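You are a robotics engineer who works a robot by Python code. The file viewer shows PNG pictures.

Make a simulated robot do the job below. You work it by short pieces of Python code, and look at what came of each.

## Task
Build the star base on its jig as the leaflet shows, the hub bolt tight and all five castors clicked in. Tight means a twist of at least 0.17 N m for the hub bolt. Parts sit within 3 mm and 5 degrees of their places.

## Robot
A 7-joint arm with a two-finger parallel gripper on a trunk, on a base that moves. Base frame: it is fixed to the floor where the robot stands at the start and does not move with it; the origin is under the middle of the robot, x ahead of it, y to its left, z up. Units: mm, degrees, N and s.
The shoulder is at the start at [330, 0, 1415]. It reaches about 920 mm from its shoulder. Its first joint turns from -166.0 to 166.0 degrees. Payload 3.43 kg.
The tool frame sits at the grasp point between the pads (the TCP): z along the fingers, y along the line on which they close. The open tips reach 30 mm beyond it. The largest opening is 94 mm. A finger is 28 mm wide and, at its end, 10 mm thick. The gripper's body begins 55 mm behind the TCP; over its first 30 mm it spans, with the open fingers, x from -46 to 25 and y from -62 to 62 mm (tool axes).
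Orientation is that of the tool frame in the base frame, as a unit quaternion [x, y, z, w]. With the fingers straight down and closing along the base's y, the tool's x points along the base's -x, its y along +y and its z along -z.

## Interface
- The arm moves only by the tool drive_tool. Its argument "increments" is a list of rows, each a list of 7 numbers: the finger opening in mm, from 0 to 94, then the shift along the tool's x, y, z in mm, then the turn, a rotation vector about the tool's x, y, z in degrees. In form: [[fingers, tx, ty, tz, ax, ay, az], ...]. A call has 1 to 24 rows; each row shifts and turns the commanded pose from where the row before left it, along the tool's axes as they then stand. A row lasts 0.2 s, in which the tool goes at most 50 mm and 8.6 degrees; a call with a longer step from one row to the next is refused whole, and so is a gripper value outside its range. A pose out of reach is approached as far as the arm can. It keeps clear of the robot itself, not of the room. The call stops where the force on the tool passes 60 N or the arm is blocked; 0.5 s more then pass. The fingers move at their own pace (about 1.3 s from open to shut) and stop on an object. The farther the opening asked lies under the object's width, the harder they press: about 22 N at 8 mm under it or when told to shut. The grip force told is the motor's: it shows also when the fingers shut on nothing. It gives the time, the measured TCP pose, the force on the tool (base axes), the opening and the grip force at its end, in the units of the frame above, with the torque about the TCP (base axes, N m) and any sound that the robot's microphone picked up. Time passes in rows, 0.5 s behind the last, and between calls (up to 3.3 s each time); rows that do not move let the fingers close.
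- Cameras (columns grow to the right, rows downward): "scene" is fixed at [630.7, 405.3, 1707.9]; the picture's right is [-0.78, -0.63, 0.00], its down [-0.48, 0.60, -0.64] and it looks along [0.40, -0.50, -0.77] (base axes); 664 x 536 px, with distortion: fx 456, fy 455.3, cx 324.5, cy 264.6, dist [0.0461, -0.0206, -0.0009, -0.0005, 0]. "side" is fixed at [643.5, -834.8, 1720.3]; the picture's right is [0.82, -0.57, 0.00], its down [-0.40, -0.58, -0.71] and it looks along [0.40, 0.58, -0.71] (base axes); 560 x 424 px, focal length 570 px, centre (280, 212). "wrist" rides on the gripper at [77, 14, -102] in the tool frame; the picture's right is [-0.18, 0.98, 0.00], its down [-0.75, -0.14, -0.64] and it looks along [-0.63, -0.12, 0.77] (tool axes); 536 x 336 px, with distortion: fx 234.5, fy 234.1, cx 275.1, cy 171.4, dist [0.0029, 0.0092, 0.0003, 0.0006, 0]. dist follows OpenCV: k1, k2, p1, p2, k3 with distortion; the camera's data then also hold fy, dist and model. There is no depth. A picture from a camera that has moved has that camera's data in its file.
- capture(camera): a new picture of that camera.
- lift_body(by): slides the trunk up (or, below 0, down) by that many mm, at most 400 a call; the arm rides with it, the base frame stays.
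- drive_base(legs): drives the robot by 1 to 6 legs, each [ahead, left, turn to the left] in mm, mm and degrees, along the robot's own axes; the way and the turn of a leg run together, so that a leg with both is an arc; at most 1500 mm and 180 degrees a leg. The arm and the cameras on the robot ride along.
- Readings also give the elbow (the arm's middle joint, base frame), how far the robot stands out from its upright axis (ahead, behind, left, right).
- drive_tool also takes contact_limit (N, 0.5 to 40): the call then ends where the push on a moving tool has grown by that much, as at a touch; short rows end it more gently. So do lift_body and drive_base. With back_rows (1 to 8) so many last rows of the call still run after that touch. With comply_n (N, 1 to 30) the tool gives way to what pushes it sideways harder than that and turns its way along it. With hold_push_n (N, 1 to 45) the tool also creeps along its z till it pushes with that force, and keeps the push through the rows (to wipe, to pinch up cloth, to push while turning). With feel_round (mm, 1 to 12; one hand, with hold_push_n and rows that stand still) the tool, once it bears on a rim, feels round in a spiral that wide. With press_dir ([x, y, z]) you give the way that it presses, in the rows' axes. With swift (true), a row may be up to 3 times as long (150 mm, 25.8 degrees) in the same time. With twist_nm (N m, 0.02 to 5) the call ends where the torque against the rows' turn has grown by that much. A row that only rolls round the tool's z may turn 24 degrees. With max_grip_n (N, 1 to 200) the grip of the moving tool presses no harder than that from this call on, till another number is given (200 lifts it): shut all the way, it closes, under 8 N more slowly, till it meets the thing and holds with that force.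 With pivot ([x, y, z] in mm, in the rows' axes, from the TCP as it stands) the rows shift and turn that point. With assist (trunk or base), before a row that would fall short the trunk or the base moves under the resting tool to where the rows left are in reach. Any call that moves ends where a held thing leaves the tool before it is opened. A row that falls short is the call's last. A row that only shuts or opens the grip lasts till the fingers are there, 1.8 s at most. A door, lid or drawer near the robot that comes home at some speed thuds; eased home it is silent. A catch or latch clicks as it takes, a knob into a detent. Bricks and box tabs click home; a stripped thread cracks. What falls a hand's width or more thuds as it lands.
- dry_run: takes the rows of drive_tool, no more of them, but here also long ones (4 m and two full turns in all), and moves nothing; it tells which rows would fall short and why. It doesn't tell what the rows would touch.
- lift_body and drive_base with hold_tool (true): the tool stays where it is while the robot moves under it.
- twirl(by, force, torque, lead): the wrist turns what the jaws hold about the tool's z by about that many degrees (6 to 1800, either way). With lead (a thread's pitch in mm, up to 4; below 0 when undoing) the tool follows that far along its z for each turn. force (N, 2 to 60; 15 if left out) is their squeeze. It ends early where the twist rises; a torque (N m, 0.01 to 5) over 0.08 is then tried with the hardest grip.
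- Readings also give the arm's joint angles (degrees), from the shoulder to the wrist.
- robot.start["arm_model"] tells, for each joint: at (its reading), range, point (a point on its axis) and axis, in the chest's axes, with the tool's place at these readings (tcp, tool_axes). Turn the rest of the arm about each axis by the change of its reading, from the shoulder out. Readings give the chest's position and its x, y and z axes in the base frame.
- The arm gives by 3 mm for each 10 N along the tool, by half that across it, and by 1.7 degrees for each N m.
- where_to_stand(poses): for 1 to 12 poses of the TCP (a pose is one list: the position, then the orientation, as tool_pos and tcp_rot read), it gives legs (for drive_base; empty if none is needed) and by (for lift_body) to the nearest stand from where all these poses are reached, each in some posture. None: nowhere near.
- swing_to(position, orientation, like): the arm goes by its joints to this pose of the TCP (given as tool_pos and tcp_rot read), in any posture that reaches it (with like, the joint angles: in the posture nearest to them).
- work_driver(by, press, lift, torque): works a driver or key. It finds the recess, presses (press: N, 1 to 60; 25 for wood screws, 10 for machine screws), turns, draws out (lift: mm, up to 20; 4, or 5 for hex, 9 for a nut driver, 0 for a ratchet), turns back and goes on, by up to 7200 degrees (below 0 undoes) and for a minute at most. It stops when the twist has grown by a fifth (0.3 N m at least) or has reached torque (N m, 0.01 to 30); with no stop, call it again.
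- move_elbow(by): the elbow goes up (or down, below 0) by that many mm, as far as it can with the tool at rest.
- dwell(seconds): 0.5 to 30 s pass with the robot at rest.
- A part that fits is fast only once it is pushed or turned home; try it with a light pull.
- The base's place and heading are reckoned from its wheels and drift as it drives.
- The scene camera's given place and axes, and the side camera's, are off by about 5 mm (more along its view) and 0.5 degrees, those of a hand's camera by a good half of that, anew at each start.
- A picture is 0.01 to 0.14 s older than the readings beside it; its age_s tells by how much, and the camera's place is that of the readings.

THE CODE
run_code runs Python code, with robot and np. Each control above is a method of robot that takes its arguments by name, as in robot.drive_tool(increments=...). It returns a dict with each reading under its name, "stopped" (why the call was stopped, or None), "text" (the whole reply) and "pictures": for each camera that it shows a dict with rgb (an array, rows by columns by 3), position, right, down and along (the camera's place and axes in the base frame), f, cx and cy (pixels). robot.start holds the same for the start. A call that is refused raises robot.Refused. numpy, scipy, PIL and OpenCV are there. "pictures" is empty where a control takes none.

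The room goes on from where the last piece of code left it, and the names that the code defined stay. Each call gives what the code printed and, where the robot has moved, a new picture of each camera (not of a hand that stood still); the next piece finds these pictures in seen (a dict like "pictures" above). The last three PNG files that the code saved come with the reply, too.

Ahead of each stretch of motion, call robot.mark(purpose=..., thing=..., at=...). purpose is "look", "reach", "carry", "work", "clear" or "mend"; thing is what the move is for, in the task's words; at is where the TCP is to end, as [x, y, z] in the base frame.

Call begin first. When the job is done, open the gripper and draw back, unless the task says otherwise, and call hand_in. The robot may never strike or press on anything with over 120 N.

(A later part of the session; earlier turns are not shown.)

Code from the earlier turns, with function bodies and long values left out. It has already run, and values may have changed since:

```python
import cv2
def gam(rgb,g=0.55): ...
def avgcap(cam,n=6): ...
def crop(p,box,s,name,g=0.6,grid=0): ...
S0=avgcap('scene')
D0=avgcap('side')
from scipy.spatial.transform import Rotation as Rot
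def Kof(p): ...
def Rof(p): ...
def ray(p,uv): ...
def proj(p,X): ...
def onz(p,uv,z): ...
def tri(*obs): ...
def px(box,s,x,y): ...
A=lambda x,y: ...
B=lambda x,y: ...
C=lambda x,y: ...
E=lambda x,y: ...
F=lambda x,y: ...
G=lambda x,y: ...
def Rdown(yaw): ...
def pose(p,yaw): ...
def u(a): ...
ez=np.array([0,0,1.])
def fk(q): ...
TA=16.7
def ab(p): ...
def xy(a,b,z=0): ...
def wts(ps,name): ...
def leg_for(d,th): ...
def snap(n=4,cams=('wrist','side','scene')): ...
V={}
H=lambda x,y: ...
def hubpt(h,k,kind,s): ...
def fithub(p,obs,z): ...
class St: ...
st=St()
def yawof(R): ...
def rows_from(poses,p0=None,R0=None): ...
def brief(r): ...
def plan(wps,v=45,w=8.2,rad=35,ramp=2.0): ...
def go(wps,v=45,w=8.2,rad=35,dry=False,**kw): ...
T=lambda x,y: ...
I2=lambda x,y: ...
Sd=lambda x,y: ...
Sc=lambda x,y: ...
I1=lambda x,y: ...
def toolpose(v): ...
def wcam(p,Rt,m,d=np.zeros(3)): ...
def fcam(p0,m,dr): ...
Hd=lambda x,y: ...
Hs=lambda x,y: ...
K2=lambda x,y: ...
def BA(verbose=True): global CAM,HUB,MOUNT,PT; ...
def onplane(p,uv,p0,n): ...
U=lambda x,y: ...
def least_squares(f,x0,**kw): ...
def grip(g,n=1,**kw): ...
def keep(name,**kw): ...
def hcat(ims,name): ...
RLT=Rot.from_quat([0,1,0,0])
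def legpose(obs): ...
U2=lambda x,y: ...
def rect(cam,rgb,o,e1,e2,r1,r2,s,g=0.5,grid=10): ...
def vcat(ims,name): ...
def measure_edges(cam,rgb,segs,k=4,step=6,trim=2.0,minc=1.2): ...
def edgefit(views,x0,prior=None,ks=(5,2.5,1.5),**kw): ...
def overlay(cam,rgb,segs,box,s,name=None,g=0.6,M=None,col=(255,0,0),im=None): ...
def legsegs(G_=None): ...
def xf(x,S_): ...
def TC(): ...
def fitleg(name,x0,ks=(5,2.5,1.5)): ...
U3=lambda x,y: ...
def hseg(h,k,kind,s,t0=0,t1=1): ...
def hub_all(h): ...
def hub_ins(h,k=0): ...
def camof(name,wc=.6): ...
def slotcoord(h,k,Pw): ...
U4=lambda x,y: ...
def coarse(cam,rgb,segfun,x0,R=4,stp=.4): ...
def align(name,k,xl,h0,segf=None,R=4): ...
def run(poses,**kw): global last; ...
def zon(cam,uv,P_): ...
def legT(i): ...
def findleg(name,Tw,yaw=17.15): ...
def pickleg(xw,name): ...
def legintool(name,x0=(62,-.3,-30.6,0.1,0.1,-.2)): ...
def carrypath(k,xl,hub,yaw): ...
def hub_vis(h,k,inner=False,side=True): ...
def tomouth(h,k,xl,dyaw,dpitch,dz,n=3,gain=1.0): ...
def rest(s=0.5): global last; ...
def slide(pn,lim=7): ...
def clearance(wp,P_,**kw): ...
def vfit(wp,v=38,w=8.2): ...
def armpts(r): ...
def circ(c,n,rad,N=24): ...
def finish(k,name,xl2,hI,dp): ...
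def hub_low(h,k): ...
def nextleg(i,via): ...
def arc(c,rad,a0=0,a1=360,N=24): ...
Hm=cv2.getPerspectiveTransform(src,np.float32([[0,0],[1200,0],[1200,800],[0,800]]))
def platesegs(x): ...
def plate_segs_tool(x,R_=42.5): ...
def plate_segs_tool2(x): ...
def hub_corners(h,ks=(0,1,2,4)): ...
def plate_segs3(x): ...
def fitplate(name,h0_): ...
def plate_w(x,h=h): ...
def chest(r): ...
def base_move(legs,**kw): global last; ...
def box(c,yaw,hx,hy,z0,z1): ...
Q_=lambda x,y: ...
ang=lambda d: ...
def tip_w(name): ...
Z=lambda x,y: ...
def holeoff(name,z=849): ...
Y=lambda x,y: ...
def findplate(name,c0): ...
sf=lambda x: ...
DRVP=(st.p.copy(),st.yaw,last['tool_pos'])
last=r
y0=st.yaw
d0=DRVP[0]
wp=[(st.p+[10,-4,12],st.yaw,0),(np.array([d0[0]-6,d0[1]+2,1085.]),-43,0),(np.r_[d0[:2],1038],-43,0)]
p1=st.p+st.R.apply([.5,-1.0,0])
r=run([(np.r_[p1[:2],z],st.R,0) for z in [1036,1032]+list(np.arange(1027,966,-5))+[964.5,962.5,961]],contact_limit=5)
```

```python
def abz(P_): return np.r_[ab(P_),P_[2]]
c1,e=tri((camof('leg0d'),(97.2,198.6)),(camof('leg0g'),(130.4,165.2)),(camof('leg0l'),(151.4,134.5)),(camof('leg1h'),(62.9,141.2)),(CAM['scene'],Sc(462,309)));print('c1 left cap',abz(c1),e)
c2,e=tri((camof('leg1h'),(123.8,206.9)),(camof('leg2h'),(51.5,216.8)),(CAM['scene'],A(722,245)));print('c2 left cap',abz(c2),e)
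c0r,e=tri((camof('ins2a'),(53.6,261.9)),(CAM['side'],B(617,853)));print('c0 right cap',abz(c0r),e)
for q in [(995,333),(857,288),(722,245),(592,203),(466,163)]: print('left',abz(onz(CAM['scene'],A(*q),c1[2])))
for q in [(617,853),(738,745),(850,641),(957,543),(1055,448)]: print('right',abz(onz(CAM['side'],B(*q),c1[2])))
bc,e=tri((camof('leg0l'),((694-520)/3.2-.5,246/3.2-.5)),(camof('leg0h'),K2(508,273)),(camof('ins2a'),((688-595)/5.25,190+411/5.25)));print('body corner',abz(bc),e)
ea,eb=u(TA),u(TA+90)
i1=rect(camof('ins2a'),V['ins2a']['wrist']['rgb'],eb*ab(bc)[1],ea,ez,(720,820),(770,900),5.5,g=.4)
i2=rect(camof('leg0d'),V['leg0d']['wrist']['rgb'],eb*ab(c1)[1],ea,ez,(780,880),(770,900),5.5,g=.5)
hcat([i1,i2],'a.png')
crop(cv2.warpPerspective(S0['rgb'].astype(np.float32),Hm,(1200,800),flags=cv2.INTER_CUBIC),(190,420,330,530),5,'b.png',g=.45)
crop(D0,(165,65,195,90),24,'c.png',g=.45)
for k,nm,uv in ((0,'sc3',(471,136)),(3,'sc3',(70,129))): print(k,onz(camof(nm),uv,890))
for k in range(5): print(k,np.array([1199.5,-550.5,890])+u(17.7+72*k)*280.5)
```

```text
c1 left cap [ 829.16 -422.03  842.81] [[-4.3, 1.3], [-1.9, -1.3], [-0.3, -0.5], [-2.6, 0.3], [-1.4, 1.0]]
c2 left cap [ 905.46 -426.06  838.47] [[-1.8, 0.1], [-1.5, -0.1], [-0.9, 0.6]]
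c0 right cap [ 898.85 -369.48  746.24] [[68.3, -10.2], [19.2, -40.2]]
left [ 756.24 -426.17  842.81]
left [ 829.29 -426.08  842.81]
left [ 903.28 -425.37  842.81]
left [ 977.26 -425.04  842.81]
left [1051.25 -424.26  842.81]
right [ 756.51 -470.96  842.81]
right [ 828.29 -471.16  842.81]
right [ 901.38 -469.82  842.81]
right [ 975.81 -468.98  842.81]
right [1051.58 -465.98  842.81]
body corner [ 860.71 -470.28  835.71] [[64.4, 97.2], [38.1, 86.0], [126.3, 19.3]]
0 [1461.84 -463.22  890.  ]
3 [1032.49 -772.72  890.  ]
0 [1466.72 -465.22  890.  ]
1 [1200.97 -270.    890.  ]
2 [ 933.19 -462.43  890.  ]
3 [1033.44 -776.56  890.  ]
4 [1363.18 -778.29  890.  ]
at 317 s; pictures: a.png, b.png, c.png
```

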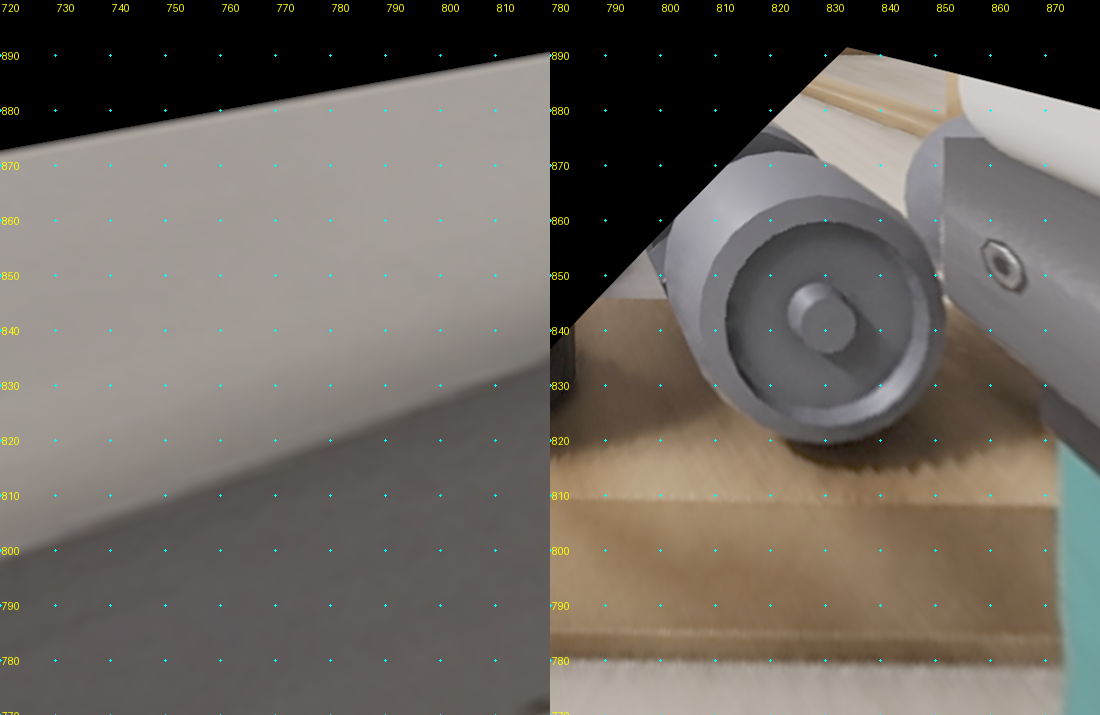

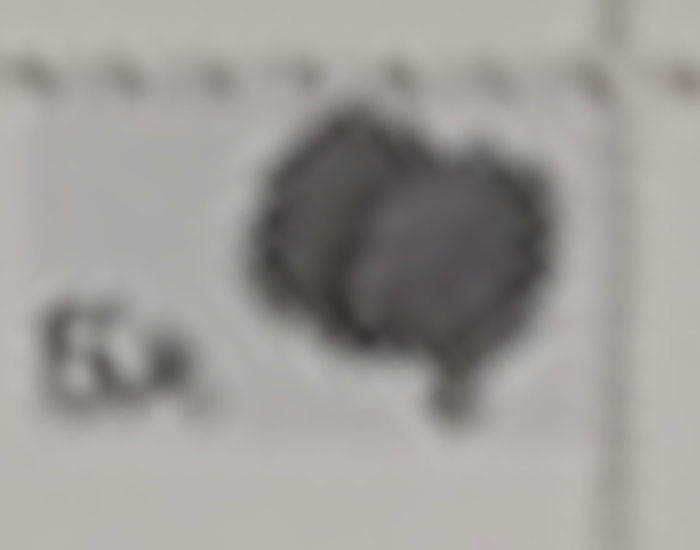

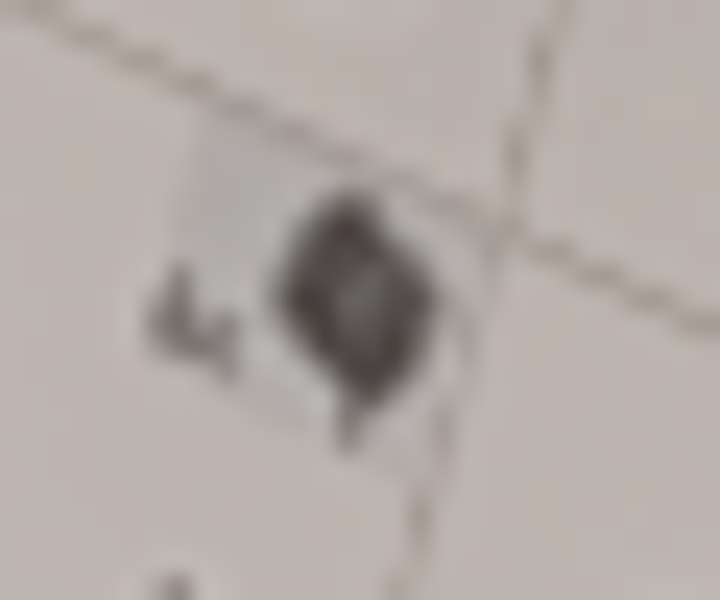

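```python
print(abz(onplane(camof('ins2a'),(53.6,261.9),eb*-470,eb)))
i1=rect(camof('ins2a'),V['ins2a']['wrist']['rgb'],eb*-454,ea,ez,(880,1100),(770,890),5.5,g=.4)
i2=rect(CAM['side'],D0['rgb'],eb*-454,ea,ez,(720,940),(770,890),5.5,g=.4)
vcat([i1,i2],'a.png')
bc,e=tri((camof('leg0l'),((694-520)/3.2-.5,246/3.2-.5)),(camof('leg0h'),K2(508,273)));print('body corner',abz(bc),e)
crop(V['plh']['wrist'],(0,0,400,110),3,'b.png',g=.45)
```

```text
[ 979.46 -470.    837.85]
body corner [ 786.46 -452.95  844.71] [[0.3, 0.2], [-0.2, -0.2]]
at 317 s; pictures: a.png, b.png
```

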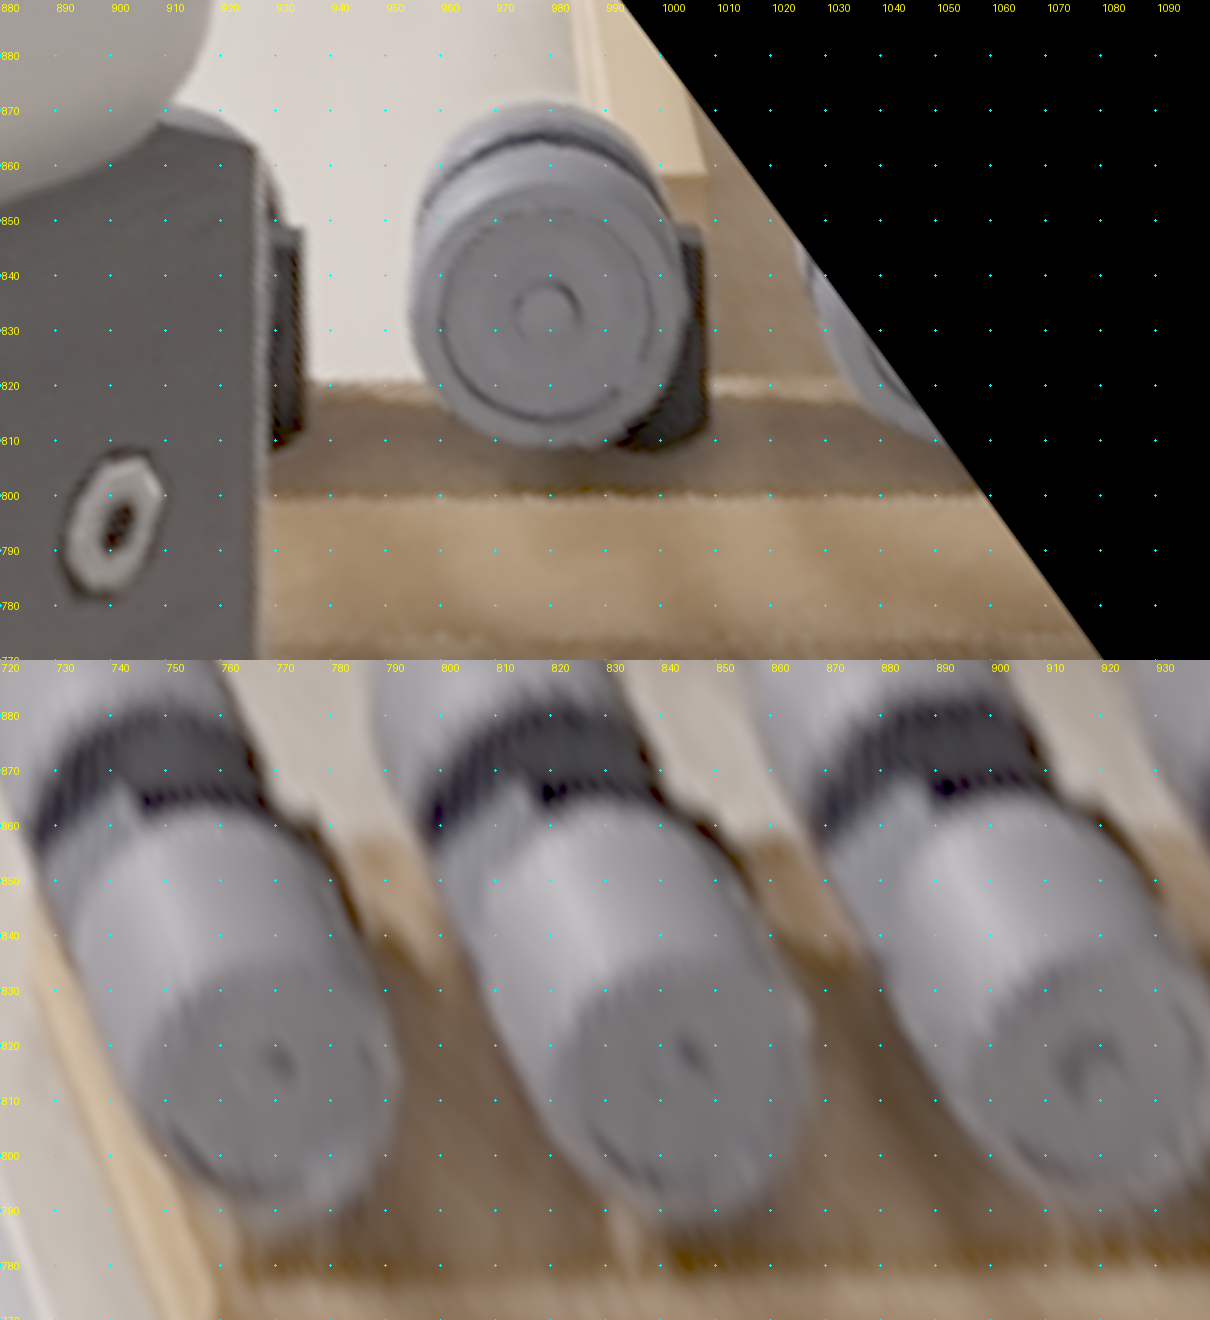

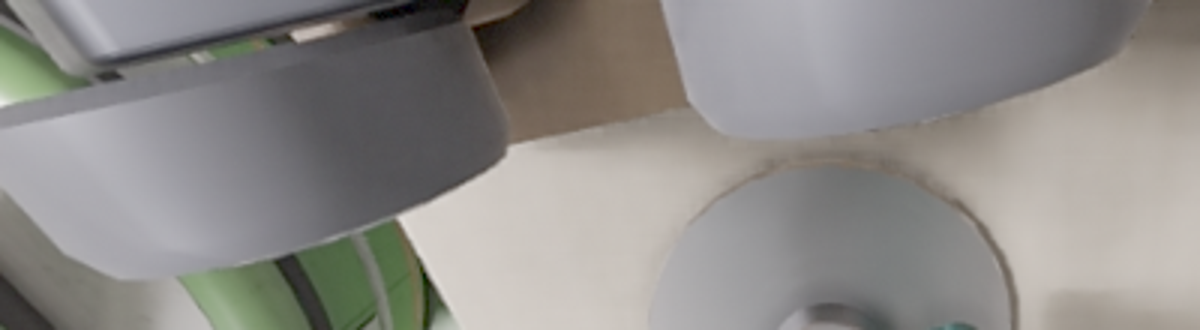

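```python
src2=np.float32([px((130,0),5,*q) for q in [(207,-42),(922,238),(706,910),(55,565)]])
Hm2=cv2.getPerspectiveTransform(src2,np.float32([[0,0],[1200,0],[1200,800],[0,800]]))
L1=cv2.warpPerspective(avgcap('scene',12)['rgb'].astype(np.float32),Hm,(1200,800),flags=cv2.INTER_LANCZOS4)
L2=cv2.warpPerspective(D0['rgb'].astype(np.float32),Hm2,(1200,800),flags=cv2.INTER_LANCZOS4)
vcat([crop(L1,(320,470,1170,800),1.5,None,g=.5),crop(L2,(320,470,1170,800),1.5,None,g=.5)],'a.png')
hcat([crop(L1,(20,530,320,780),2.1,None,g=.5),crop(L2,(20,530,320,780),2.1,None,g=.5)],'b.png')
```

```text
at 317 s; pictures: a.png, b.png
```

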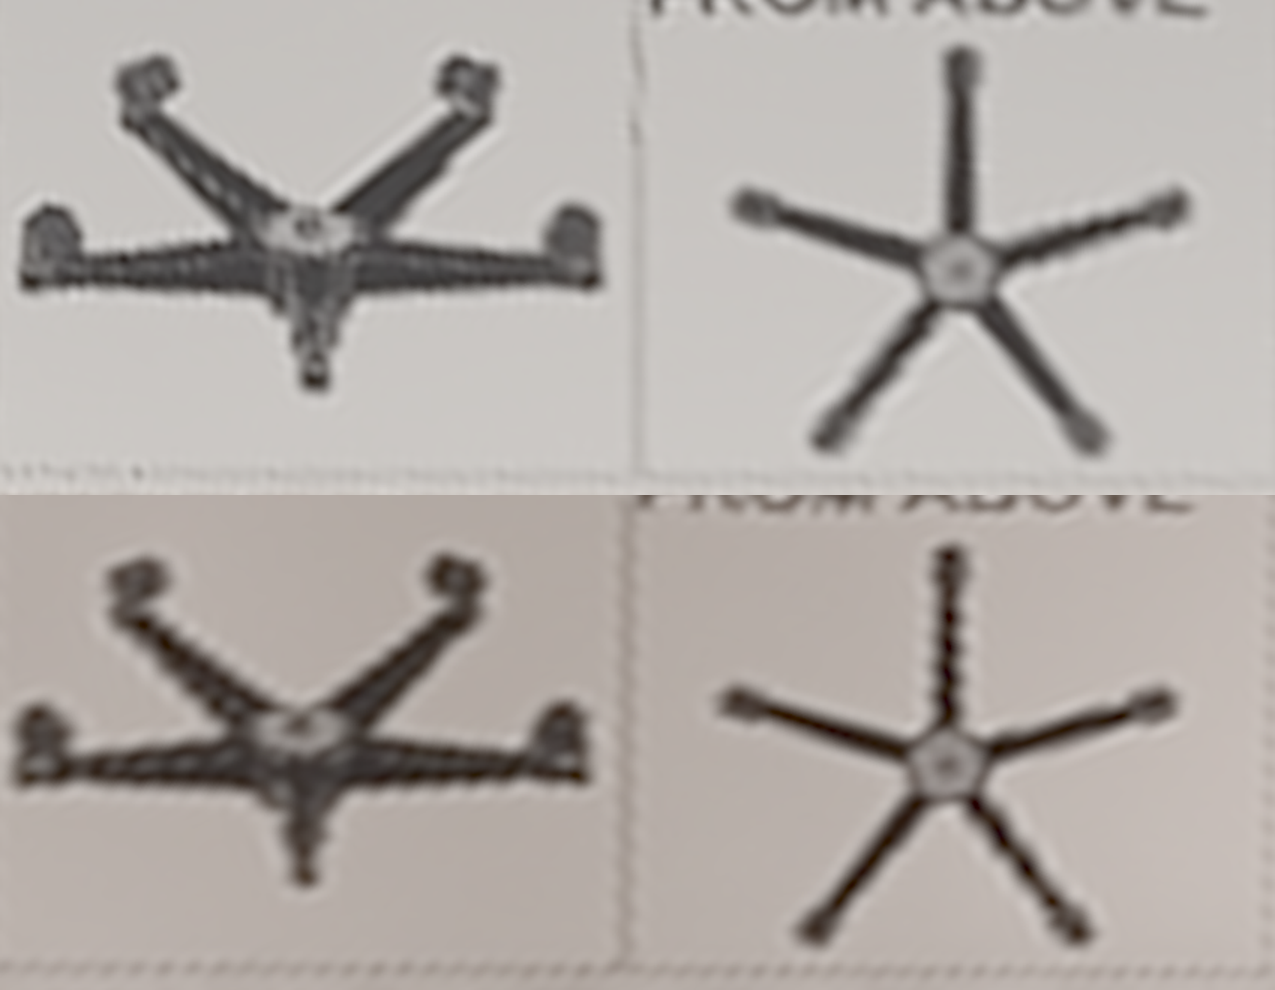

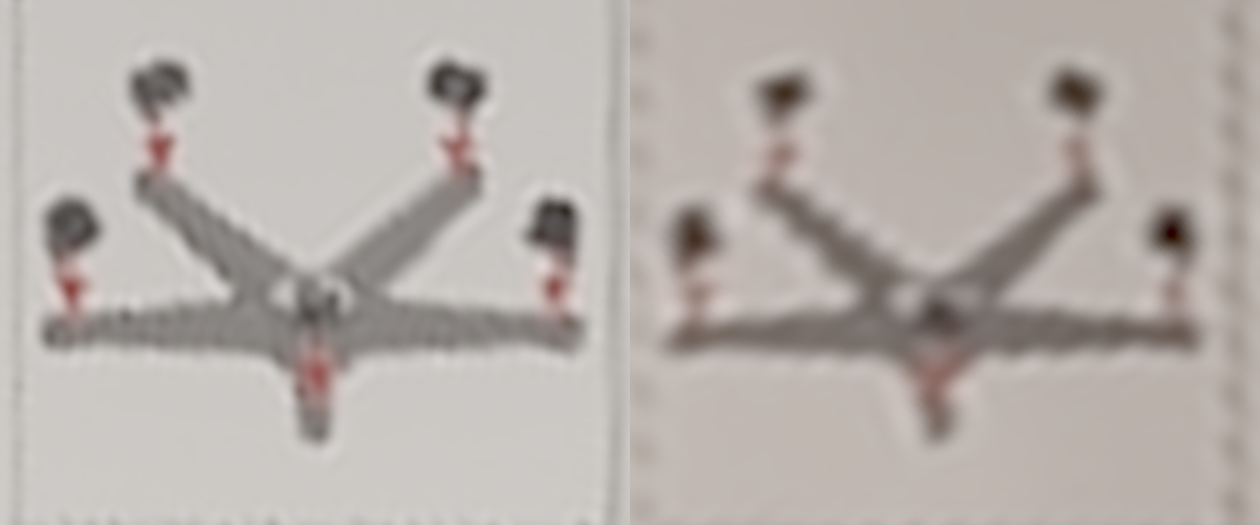

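```python
wn=u(17.7);wt=u(107.7);H2=np.array([1199.5,-550.5,0])
ims=[]
for nm in ('drv1','ret1','sc3'):
    ims.append(rect(camof(nm),V[nm]['wrist']['rgb'],H2+ez*779,wn,wt,(270,400),(-200,60),3,g=.7,grid=20))
hcat(ims,'a.png')
def sweep(A_,B_,brange,zrange,ds):
    out=[]
    for d in ds:
        g=[]
        for cam,rgb in (A_,B_):
            b_,z_=np.meshgrid(np.arange(*brange,3.),np.arange(*zrange,3.))
            uv=proj(cam,(H2+wn*d+b_[...,None]*wt+z_[...,None]*ez).reshape(-1,3)).reshape(*b_.shape,2).astype(np.float32)
            im=np.log(cv2.remap(rgb.mean(2).astype(np.float32),uv[...,0],uv[...,1],cv2.INTER_LINEAR)+1)
            im=cv2.GaussianBlur(im,(0,0),1.2)-cv2.GaussianBlur(im,(0,0),6);g.append(im/im.std())
        out.append(round(float((g[0]*g[1]).mean()),2))
    return list(zip(ds,out))
print(sweep((CAM['scene'],S0['rgb']),(CAM['side'],D0['rgb']),(120,480),(810,1080),range(300,380,5)))
print(tri((CAM['scene'],px((30,150),4,606,92)),(CAM['side'],px((130,0),5,915,128)))))
hcat([rect(c_,im_,H2+wn*335,-wt,ez,(-700,100),(760,1250),.8,g=.8,grid=100) for c_,im_ in ((CAM['scene'],S0['rgb']),(CAM['side'],D0['rgb']))],'b.png')
```

```text
Traceback (most recent call last):
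  File "code95", line 19
    print(tri((CAM['scene'],px((30,150),4,606,92)),(CAM['side'],px((130,0),5,915,128)))))
                                                                                        ^
SyntaxError: unmatched ')'
at 317 s; pictures: none, as the robot has not moved
```

```python
wn=u(17.7);wt=u(107.7);H2=np.array([1199.5,-550.5,0])
ims=[]
for nm in ('drv1','ret1','sc3'):
    ims.append(rect(camof(nm),V[nm]['wrist']['rgb'],H2+ez*779,wn,wt,(270,400),(-200,60),3,g=.7,grid=20))
hcat(ims,'a.png')
def sweep(A_,B_,brange,zrange,ds):
    out=[]
    for d in ds:
        g=[]
        for cam,rgb in (A_,B_):
            b_,z_=np.meshgrid(np.arange(*brange,3.),np.arange(*zrange,3.))
            uv=proj(cam,(H2+wn*d+b_[...,None]*wt+z_[...,None]*ez).reshape(-1,3)).reshape(*b_.shape,2).astype(np.float32)
            im=np.log(cv2.remap(rgb.mean(2).astype(np.float32),uv[...,0],uv[...,1],cv2.INTER_LINEAR)+1)
            im=cv2.GaussianBlur(im,(0,0),1.2)-cv2.GaussianBlur(im,(0,0),6);g.append(im/im.std())
        out.append(round(float((g[0]*g[1]).mean()),2))
    return list(zip(ds,out))
print(sweep((CAM['scene'],S0['rgb']),(CAM['side'],D0['rgb']),(120,480),(810,1080),range(300,380,5)))
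hcat([rect(c_,im_,H2+wn*335,-wt,ez,(-700,100),(760,1250),.8,g=.8,grid=100) for c_,im_ in ((CAM['scene'],S0['rgb']),(CAM['side'],D0['rgb']))],'b.png')
```

```text
[(300, 0.13), (305, 0.0), (310, -0.18), (315, -0.23), (320, -0.19), (325, -0.15), (330, -0.11), (335, 0.01), (340, 0.16), (345, 0.28), (350, 0.29), (355, 0.15), (360, -0.06), (365, -0.18), (370, -0.21), (375, -0.09)]
at 317 s; pictures: a.png, b.png
```

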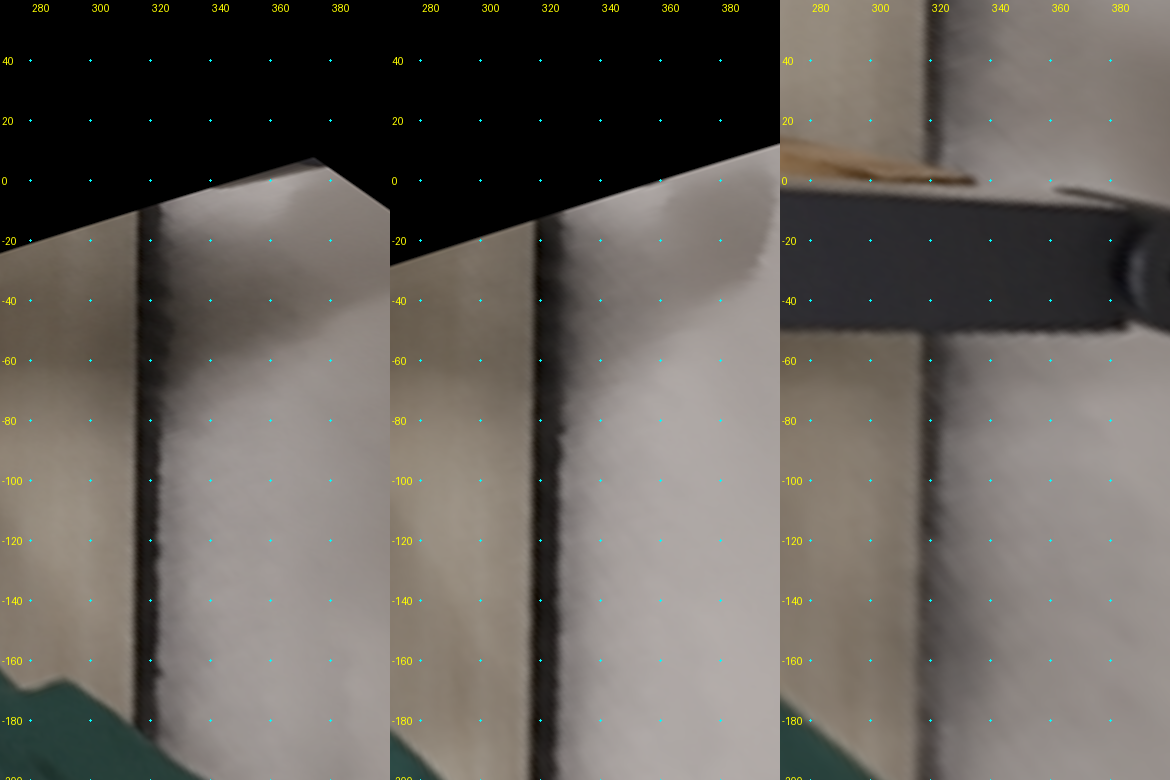

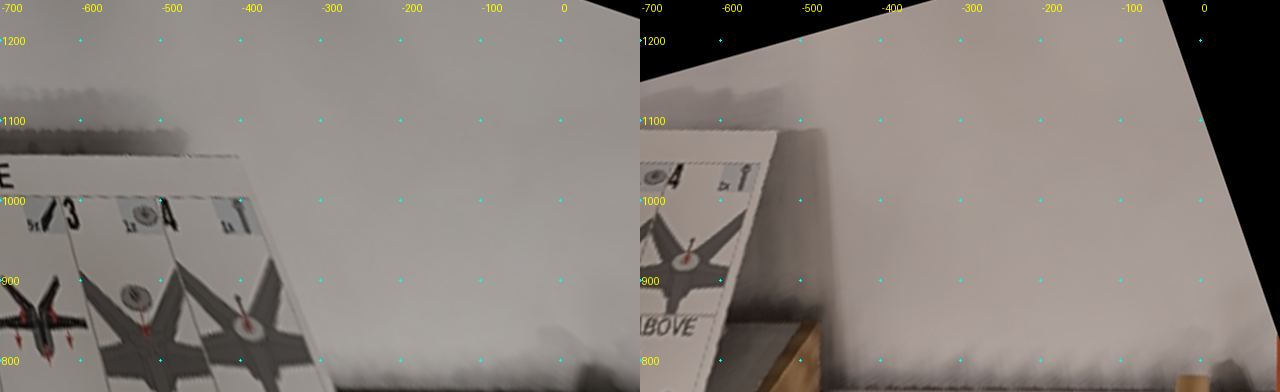

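```python
def RT(yaw,tilt): return Rot.from_euler('z',yaw,degrees=True)*Rot.from_euler('y',-tilt,degrees=True)*RLT
st.tilt=0.
def plan2(wps,v=45,w=8.2,rad=35,ramp=2.0,start=None):
    W=np.array([start if start is not None else [*st.p,st.yaw,st.tilt,st.g]]+[[*p,y,t,g] for p,y,t,g in wps],float)
    pts=[W[0]]
    for i in range(1,len(W)-1):
        l0=np.linalg.norm((W[i]-W[i-1])[:3]);l1=np.linalg.norm((W[i+1]-W[i])[:3])
        a=W[i]+(W[i-1]-W[i])*min(.5,rad/max(l0,1e-6));b=W[i]+(W[i+1]-W[i])*min(.5,rad/max(l1,1e-6))
        for t in np.linspace(0,1,9): pts.append((1-t)**2*a+2*t*(1-t)*W[i]+t*t*b)
    pts.append(W[-1]);pts=np.array(pts)
    d=np.diff(pts,axis=0);c=np.maximum(np.linalg.norm(d[:,:3],axis=1)/v,np.linalg.norm(d[:,3:5],axis=1)/w)+1e-9
    s=np.r_[0,np.cumsum(c)];n=1
    while True:
        k=np.arange(n)+.5;sp=np.minimum(1,np.minimum(k,n-k)/ramp+.1)
        if sp.sum()>=s[-1]:break
        n+=1
    ss=np.cumsum(sp)/sp.sum()*s[-1]
    Q=np.array([np.interp(ss,s,pts[:,j]) for j in range(6)]).T
    return [(q[:3].copy(),RT(q[3],q[4]),q[5]) for q in Q]
def dry(ps):
    pp=ps if len(ps)<=24 else [ps[int(round(i))] for i in np.linspace(0,len(ps)-1,24)]
    return robot.dry_run(increments=rows_from(pp))['text']
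def go2(wps,v=40,w=8.2,rad=30,check=True,**kw):
    ps=plan2(wps,v,w,rad)
    while len(ps)>24 and v<48: v+=2;ps=plan2(wps,v,8.5,rad)
    if check:
        t=dry(ps);assert t.startswith('every'),t
    r=run(ps,**kw)
    if not r['stopped']: st.yaw,st.tilt=wps[-1][1],wps[-1][2]
    return r
def to2(P_): return Rot.from_euler('z',.55,degrees=True).apply(P_-[1200,-549.8,0])+[1199.5,-550.5,0]
CA=[to2(xy(a,b,839.5)) for a,b in zip((756.5,829.7,903.3,977.2,1051.2),(-448.5,-448,-447.3,-446.6,-446))]
SK=[np.array([1199.5,-550.5,890])+u(17.75+72*k)*280 for k in range(5)]
TL=35.;CY=17.75
def tcp_for_axle(ax_,yaw): return ax_-RT(yaw,TL).apply([8,0,-12])
def tcp_for_socket(k,yaw,up): return tcp_for_axle(SK[k]-u(yaw)*18+ez*(30+up),yaw)
def pickway(i):
    g=tcp_for_axle(CA[i],CY);dz=RT(CY,TL).apply([0,0,1]);return g,g-dz*72
g,hvp=pickway(0)
wp0=[(np.r_[st.p[:2],1075],st.yaw,0,62),(np.array([1290,-560,1065.]),-35,4,64),(hvp+[-8,-3,50],CY,TL,66),(hvp,CY,TL,66)]
print(len(plan2(wp0,42)),dry(plan2(wp0+[(g,CY,TL,66)])))
for k,yw in ((0,17.75),(1,89.75),(2,161.75),(2,-198.25),(3,-126.25),(4,-54.25)):
    wp=wp0+[(g,CY,TL,66),(np.r_[g[:2],975],CY,TL,66),(np.r_[tcp_for_socket(k,yw,0)[:2],975],yw,TL,66),(tcp_for_socket(k,yw,0),yw,TL,66)]
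    print(k,yw,dry(plan2(wp)))
```

```text
22 every row is in reach
0 17.75 every row is in reach
1 89.75 every row is in reach
2 161.75 every row is in reach
2 -198.25 every row is in reach
3 -126.25 every row is in reach
4 -54.25 every row is in reach
at 317 s; pictures: scene, wrist, side
```

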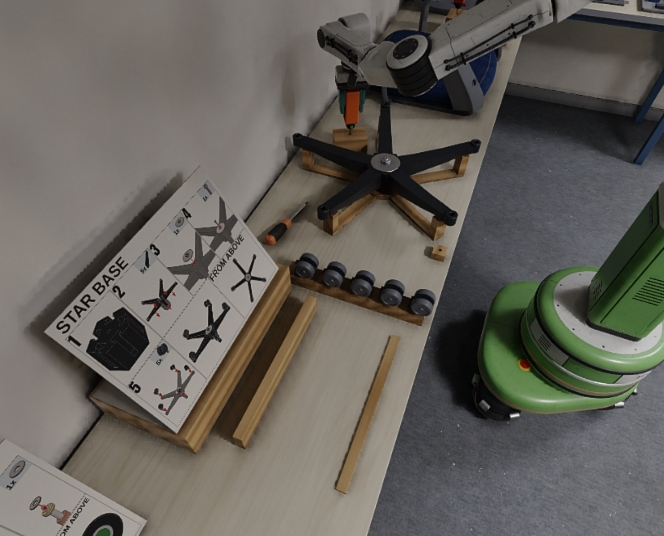

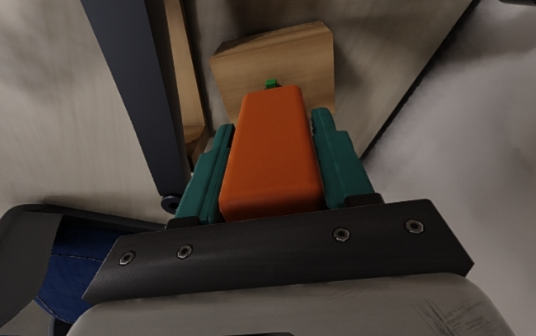

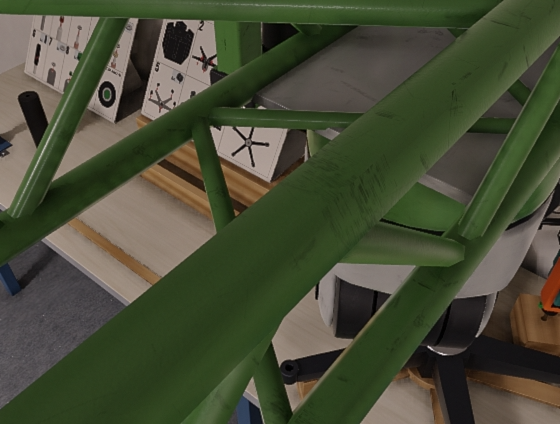

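```python
robot.mark(purpose='clear',thing='electric driver',at=(st.p+ez*90).tolist())
r=grip(62,1)
robot.mark(purpose='reach',thing='first castor',at=g.tolist())
r=go2(wp0,v=40)
keep('c0h')
def wheelsegs(c,yaw,hw=23,R1=24,R2=22.5,hi=7):
    n=u(yaw+90);return sum([circ(c+n*s*y,n,R_) for s in(-1,1) for y,R_ in((hw,R2),(hi,R1))],[])
cc=camof('c0h')
overlay(cc,V['c0h']['wrist']['rgb'],wheelsegs(CA[0],CY),(200,30,350,190),6.5,'a.png',g=.6)
```

```text
t 318.0 stop None | pos [1383.7, -622.2, 963.3] cmd [1384.45 -621.19  963.9 ] yaw -43.18 zax [-0.26 -0.02] | F [0.24, -0.06, -0.22] T [-0.03, 0.03, 0.01] | w 62.4 0.1 | q [-33.9, 59.3, 88.2, 73.4, -60.0, -83.3, 18.8] elb [1104.7, -456.9, 1227.3] ch [869.2, -680.0, 1413.4]
   >> joints allow a turn about the tool's z of: [160.0, -210.0]
t 323.7 stop None | pos [822.6, -224.5, 892.5] cmd [ 823.21 -224.73  893.24] yaw 17.75 zax [31.47  9.63] | F [0.1, 0.0, -0.4] T [0.05, -0.02, 0.03] | w 65.2 0.0 | q [-144.9, 50.8, 105.5, 72.3, -91.7, -53.5, 77.4] elb [616.5, -554.6, 1172.5] ch [868.9, -679.9, 1413.9]
   >> joints allow a turn about the tool's z of: [90.0, -250.0]
at 324 s; pictures: scene, wrist, side, a.png
```

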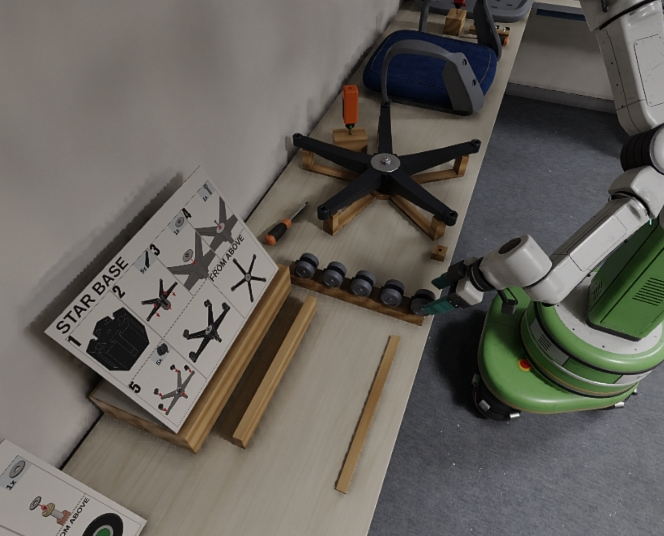

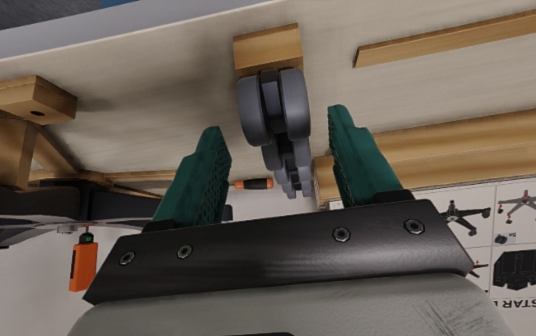

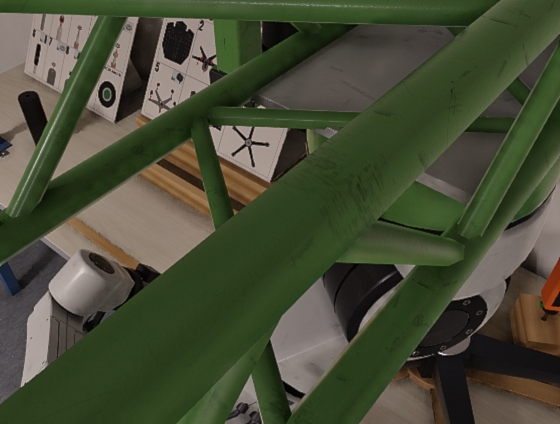

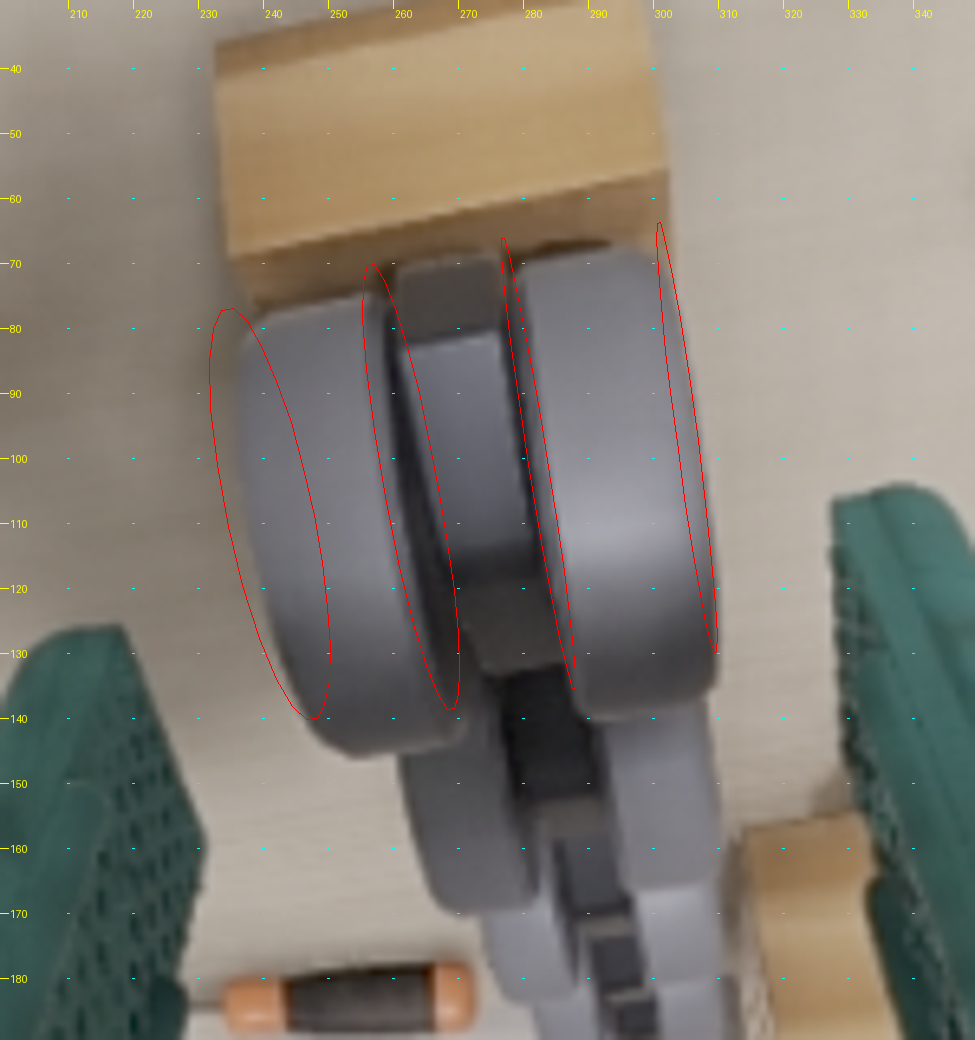

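```python
import inspect
v=V['c0h']
crop(v['wrist'],(0,0,536,336),2.2,'a.png',g=0.6,grid=20)
cam=camof('c0h')
print(proj(cam,[CA[0],CA[1]]))
q=proj(cam,[CA[0]])[0].astype(int)
box=(q[0]-90,q[1]-80,q[0]+90,q[1]+90)
overlay(cam,v['wrist']['rgb'],wheelsegs(CA[0],CY),box,6,'b.png',g=0.5)
crop(v['scene'],(0,0,664,536),1.8,'c.png',g=0.6,grid=20)
```

```text
[[273.09 103.94]
 [284.56 141.67]]
at 324 s; pictures: a.png, b.png, c.png
```

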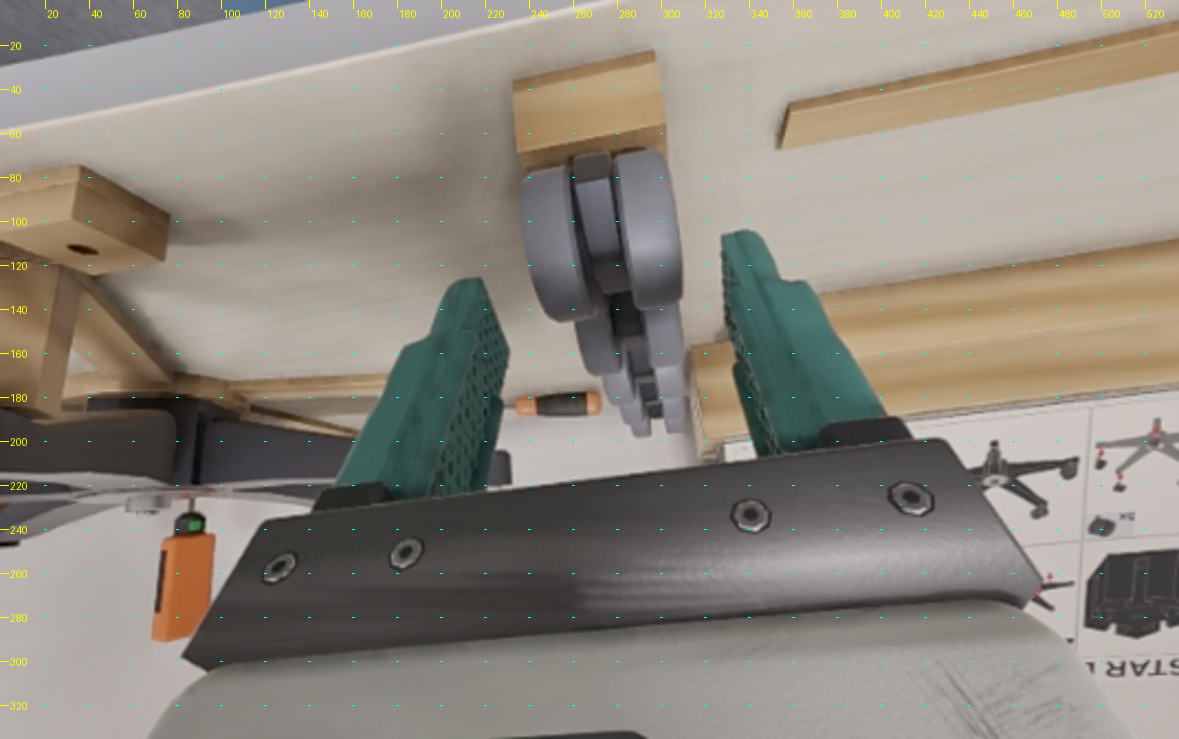

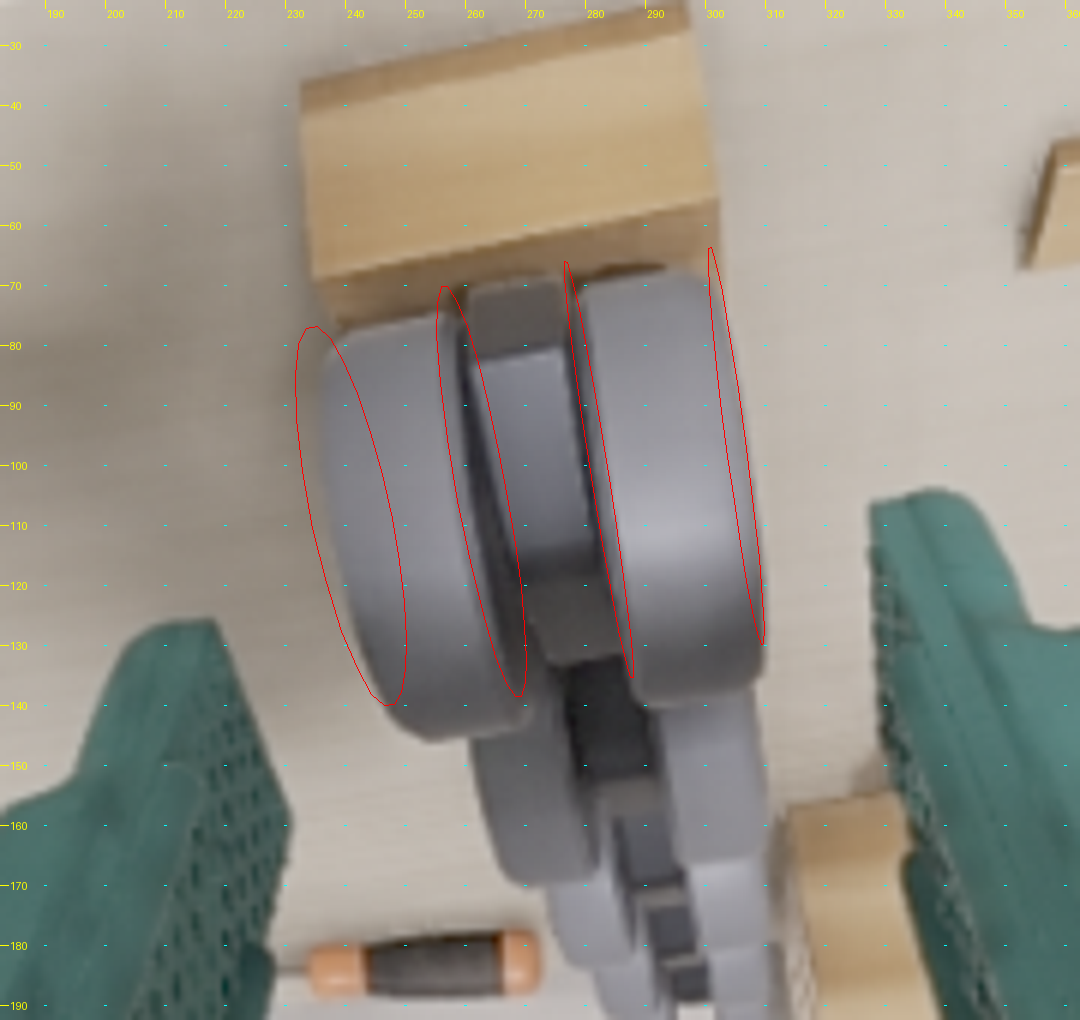

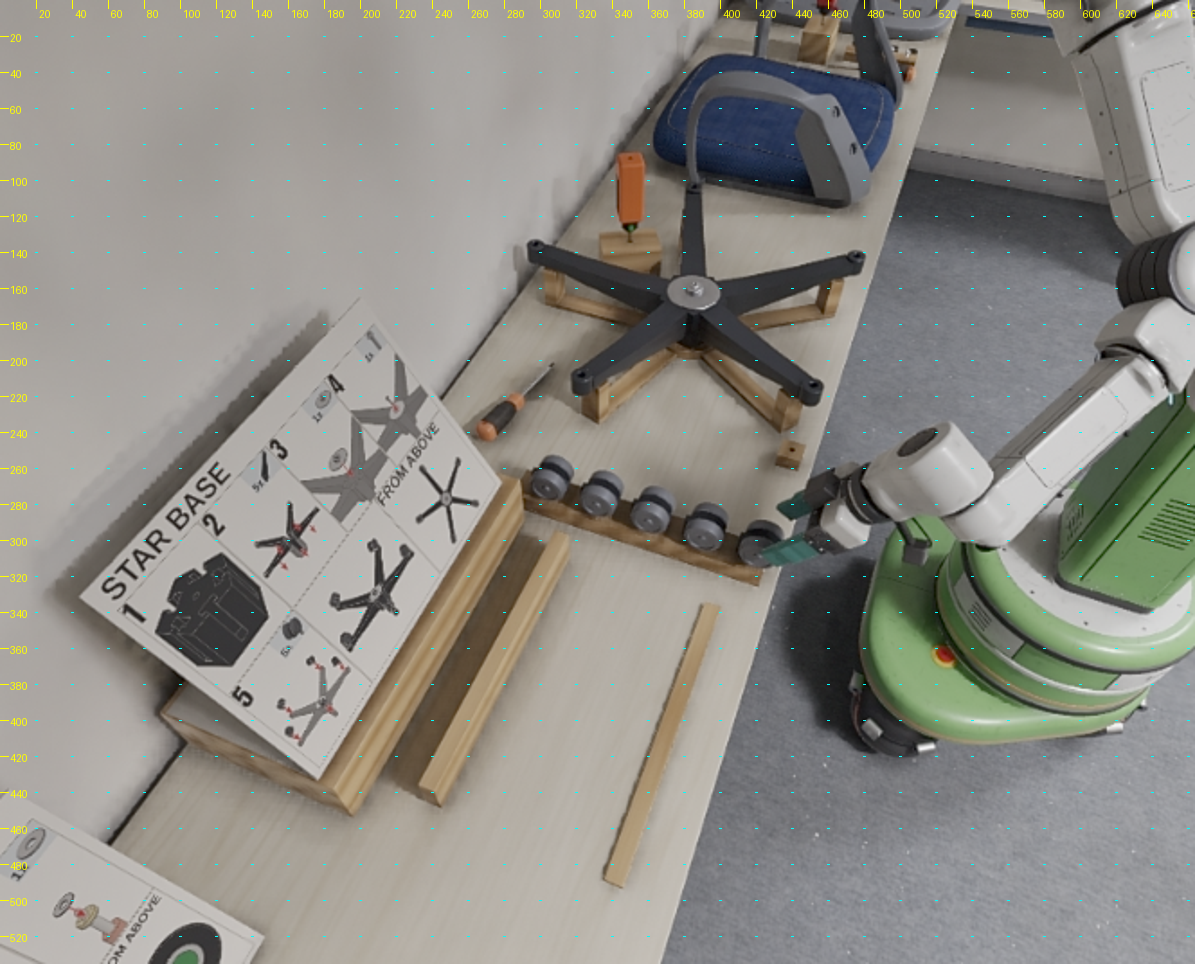

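```python
cam=camof('c0h');rgb=V['c0h']['wrist']['rgb']
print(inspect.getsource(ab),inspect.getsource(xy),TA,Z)
eA=u(CY);eB=u(CY+90)
def loc(P,o=None):
    d=np.array(P)-(CA[0] if o is None else o);return np.array([d@eA,d@eB,P[2]]).round(1)
for tz in (778,780,782):
    b1=onz(cam,np.array([232.,35.6]),tz);b2=onz(cam,np.array([296.5,22.]),tz)
    m=(b1+b2)/2
    t1=onplane(cam,np.array([234.,69.]),m,eA);t2=onplane(cam,np.array([301.5,55.]),m,eA)
    print(tz,loc(b1),loc(b2),loc(t1),loc(t2))
print(cam['position'],loc(cam['position']))
crop(rgb,(222,14,322,154),8,'a.png',g=0.5,grid=10)
```

```text
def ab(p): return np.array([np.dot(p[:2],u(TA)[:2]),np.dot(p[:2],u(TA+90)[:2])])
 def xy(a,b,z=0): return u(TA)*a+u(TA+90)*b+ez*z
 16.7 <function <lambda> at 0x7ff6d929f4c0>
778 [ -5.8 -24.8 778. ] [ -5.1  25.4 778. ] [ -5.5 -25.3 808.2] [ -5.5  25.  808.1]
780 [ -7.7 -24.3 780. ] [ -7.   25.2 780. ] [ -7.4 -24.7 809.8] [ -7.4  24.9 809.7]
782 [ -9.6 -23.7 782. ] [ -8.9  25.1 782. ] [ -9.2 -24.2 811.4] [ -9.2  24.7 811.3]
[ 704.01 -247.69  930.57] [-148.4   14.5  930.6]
at 324 s; pictures: a.png
```

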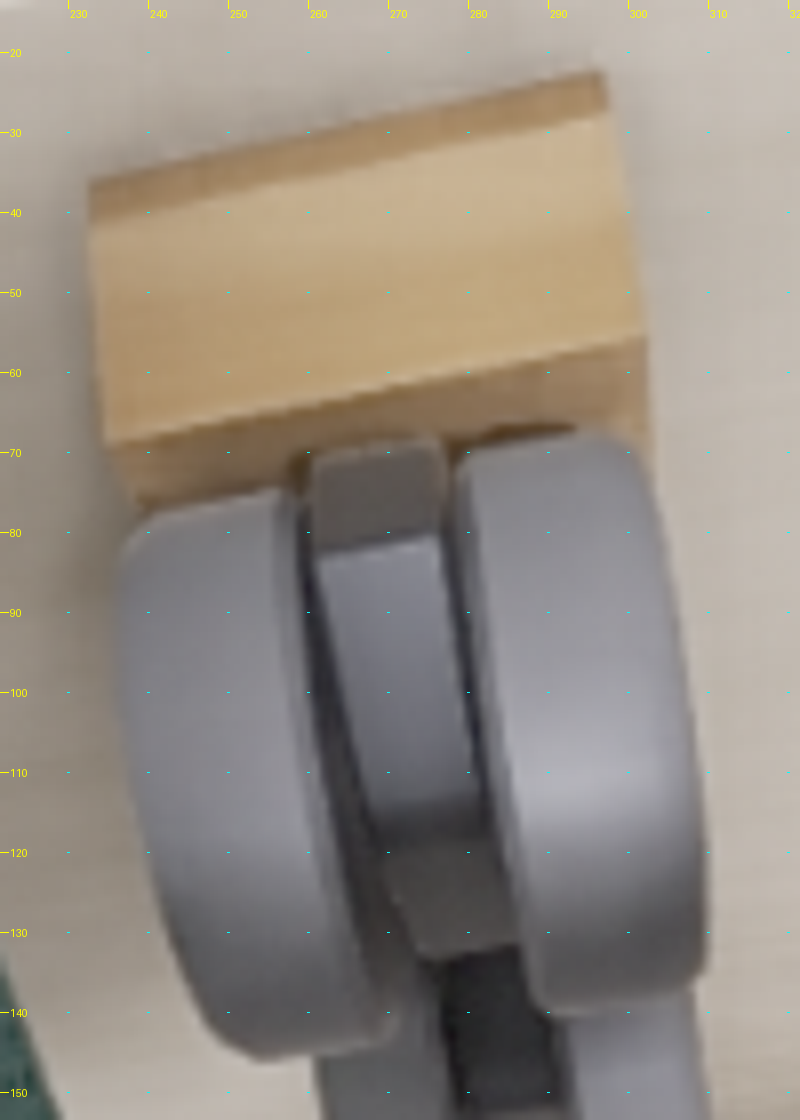

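```python
def wheelfit(cam,lo,hi,yaw,R_):
    """lo/hi: pixel lists on the lower / upper outline of the wheels -> axle in the vertical plane"""
    e=u(yaw);an=lambda q:(lambda v:np.arctan2(v@e,-v[2]))(ray(cam,np.array(q,float))[1])
    a0=np.mean([an(q) for q in lo]);a1=np.mean([an(q) for q in hi]);D=R_/np.sin((a1-a0)/2);m=(a0+a1)/2
    return cam['position']+D*(np.sin(m)*e-np.cos(m)*ez),np.degrees([an(q) for q in lo+hi])
for R_ in (24,25,26):
    c,an=wheelfit(cam,[(245,76.3),(254,74.5),(282,69.7),(292,68)],[(256,145.8),(266,144.2),(291,140),(302,138.3)],CY,R_)
    print(R_,loc(c),an)
    # lateral places of faces, at the height of the axle on the near side / silhouettes
# body's lower edge on the rack top
for tz in (809,810,812):
    print(tz,loc(onz(cam,np.array([260.5,70.8]),tz)),loc(onz(cam,np.array([276,68.]),tz)))
c,_=wheelfit(cam,[(245,76.3),(254,74.5),(282,69.7),(292,68)],[(256,145.8),(266,144.2),(291,140),(302,138.3)],CY,25)
c=c-eB*((c-CA[0])@eB)
ims=[]
for dy in (0,):
    cc=c+eB*dy
    sg=sum([circ(cc+eB*s*y,eB,R_) for s in(-1,1) for y,R_ in((21,22),(19,25),(6,25))],[])
    overlay(cam,rgb,sg,(222,54,322,154),10,'a.png',g=.5)
```

```text
24 [ -0.4  14.5 843.4] [51.37 51.37 51.53 51.59 67.54 67.54 67.51 67.53]
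25 [  5.7  14.5 839.8] [51.37 51.37 51.53 51.59 67.54 67.54 67.51 67.53]
26 [ 11.9  14.5 836.1] [51.37 51.37 51.53 51.59 67.54 67.54 67.51 67.53]
809 [  1.1  -6.6 809. ] [  1.4   5.3 809. ]
810 [ -0.1  -6.4 810. ] [  0.2   5.4 810. ]
812 [ -2.6  -6.1 812. ] [ -2.3   5.5 812. ]
at 324 s; pictures: a.png
```

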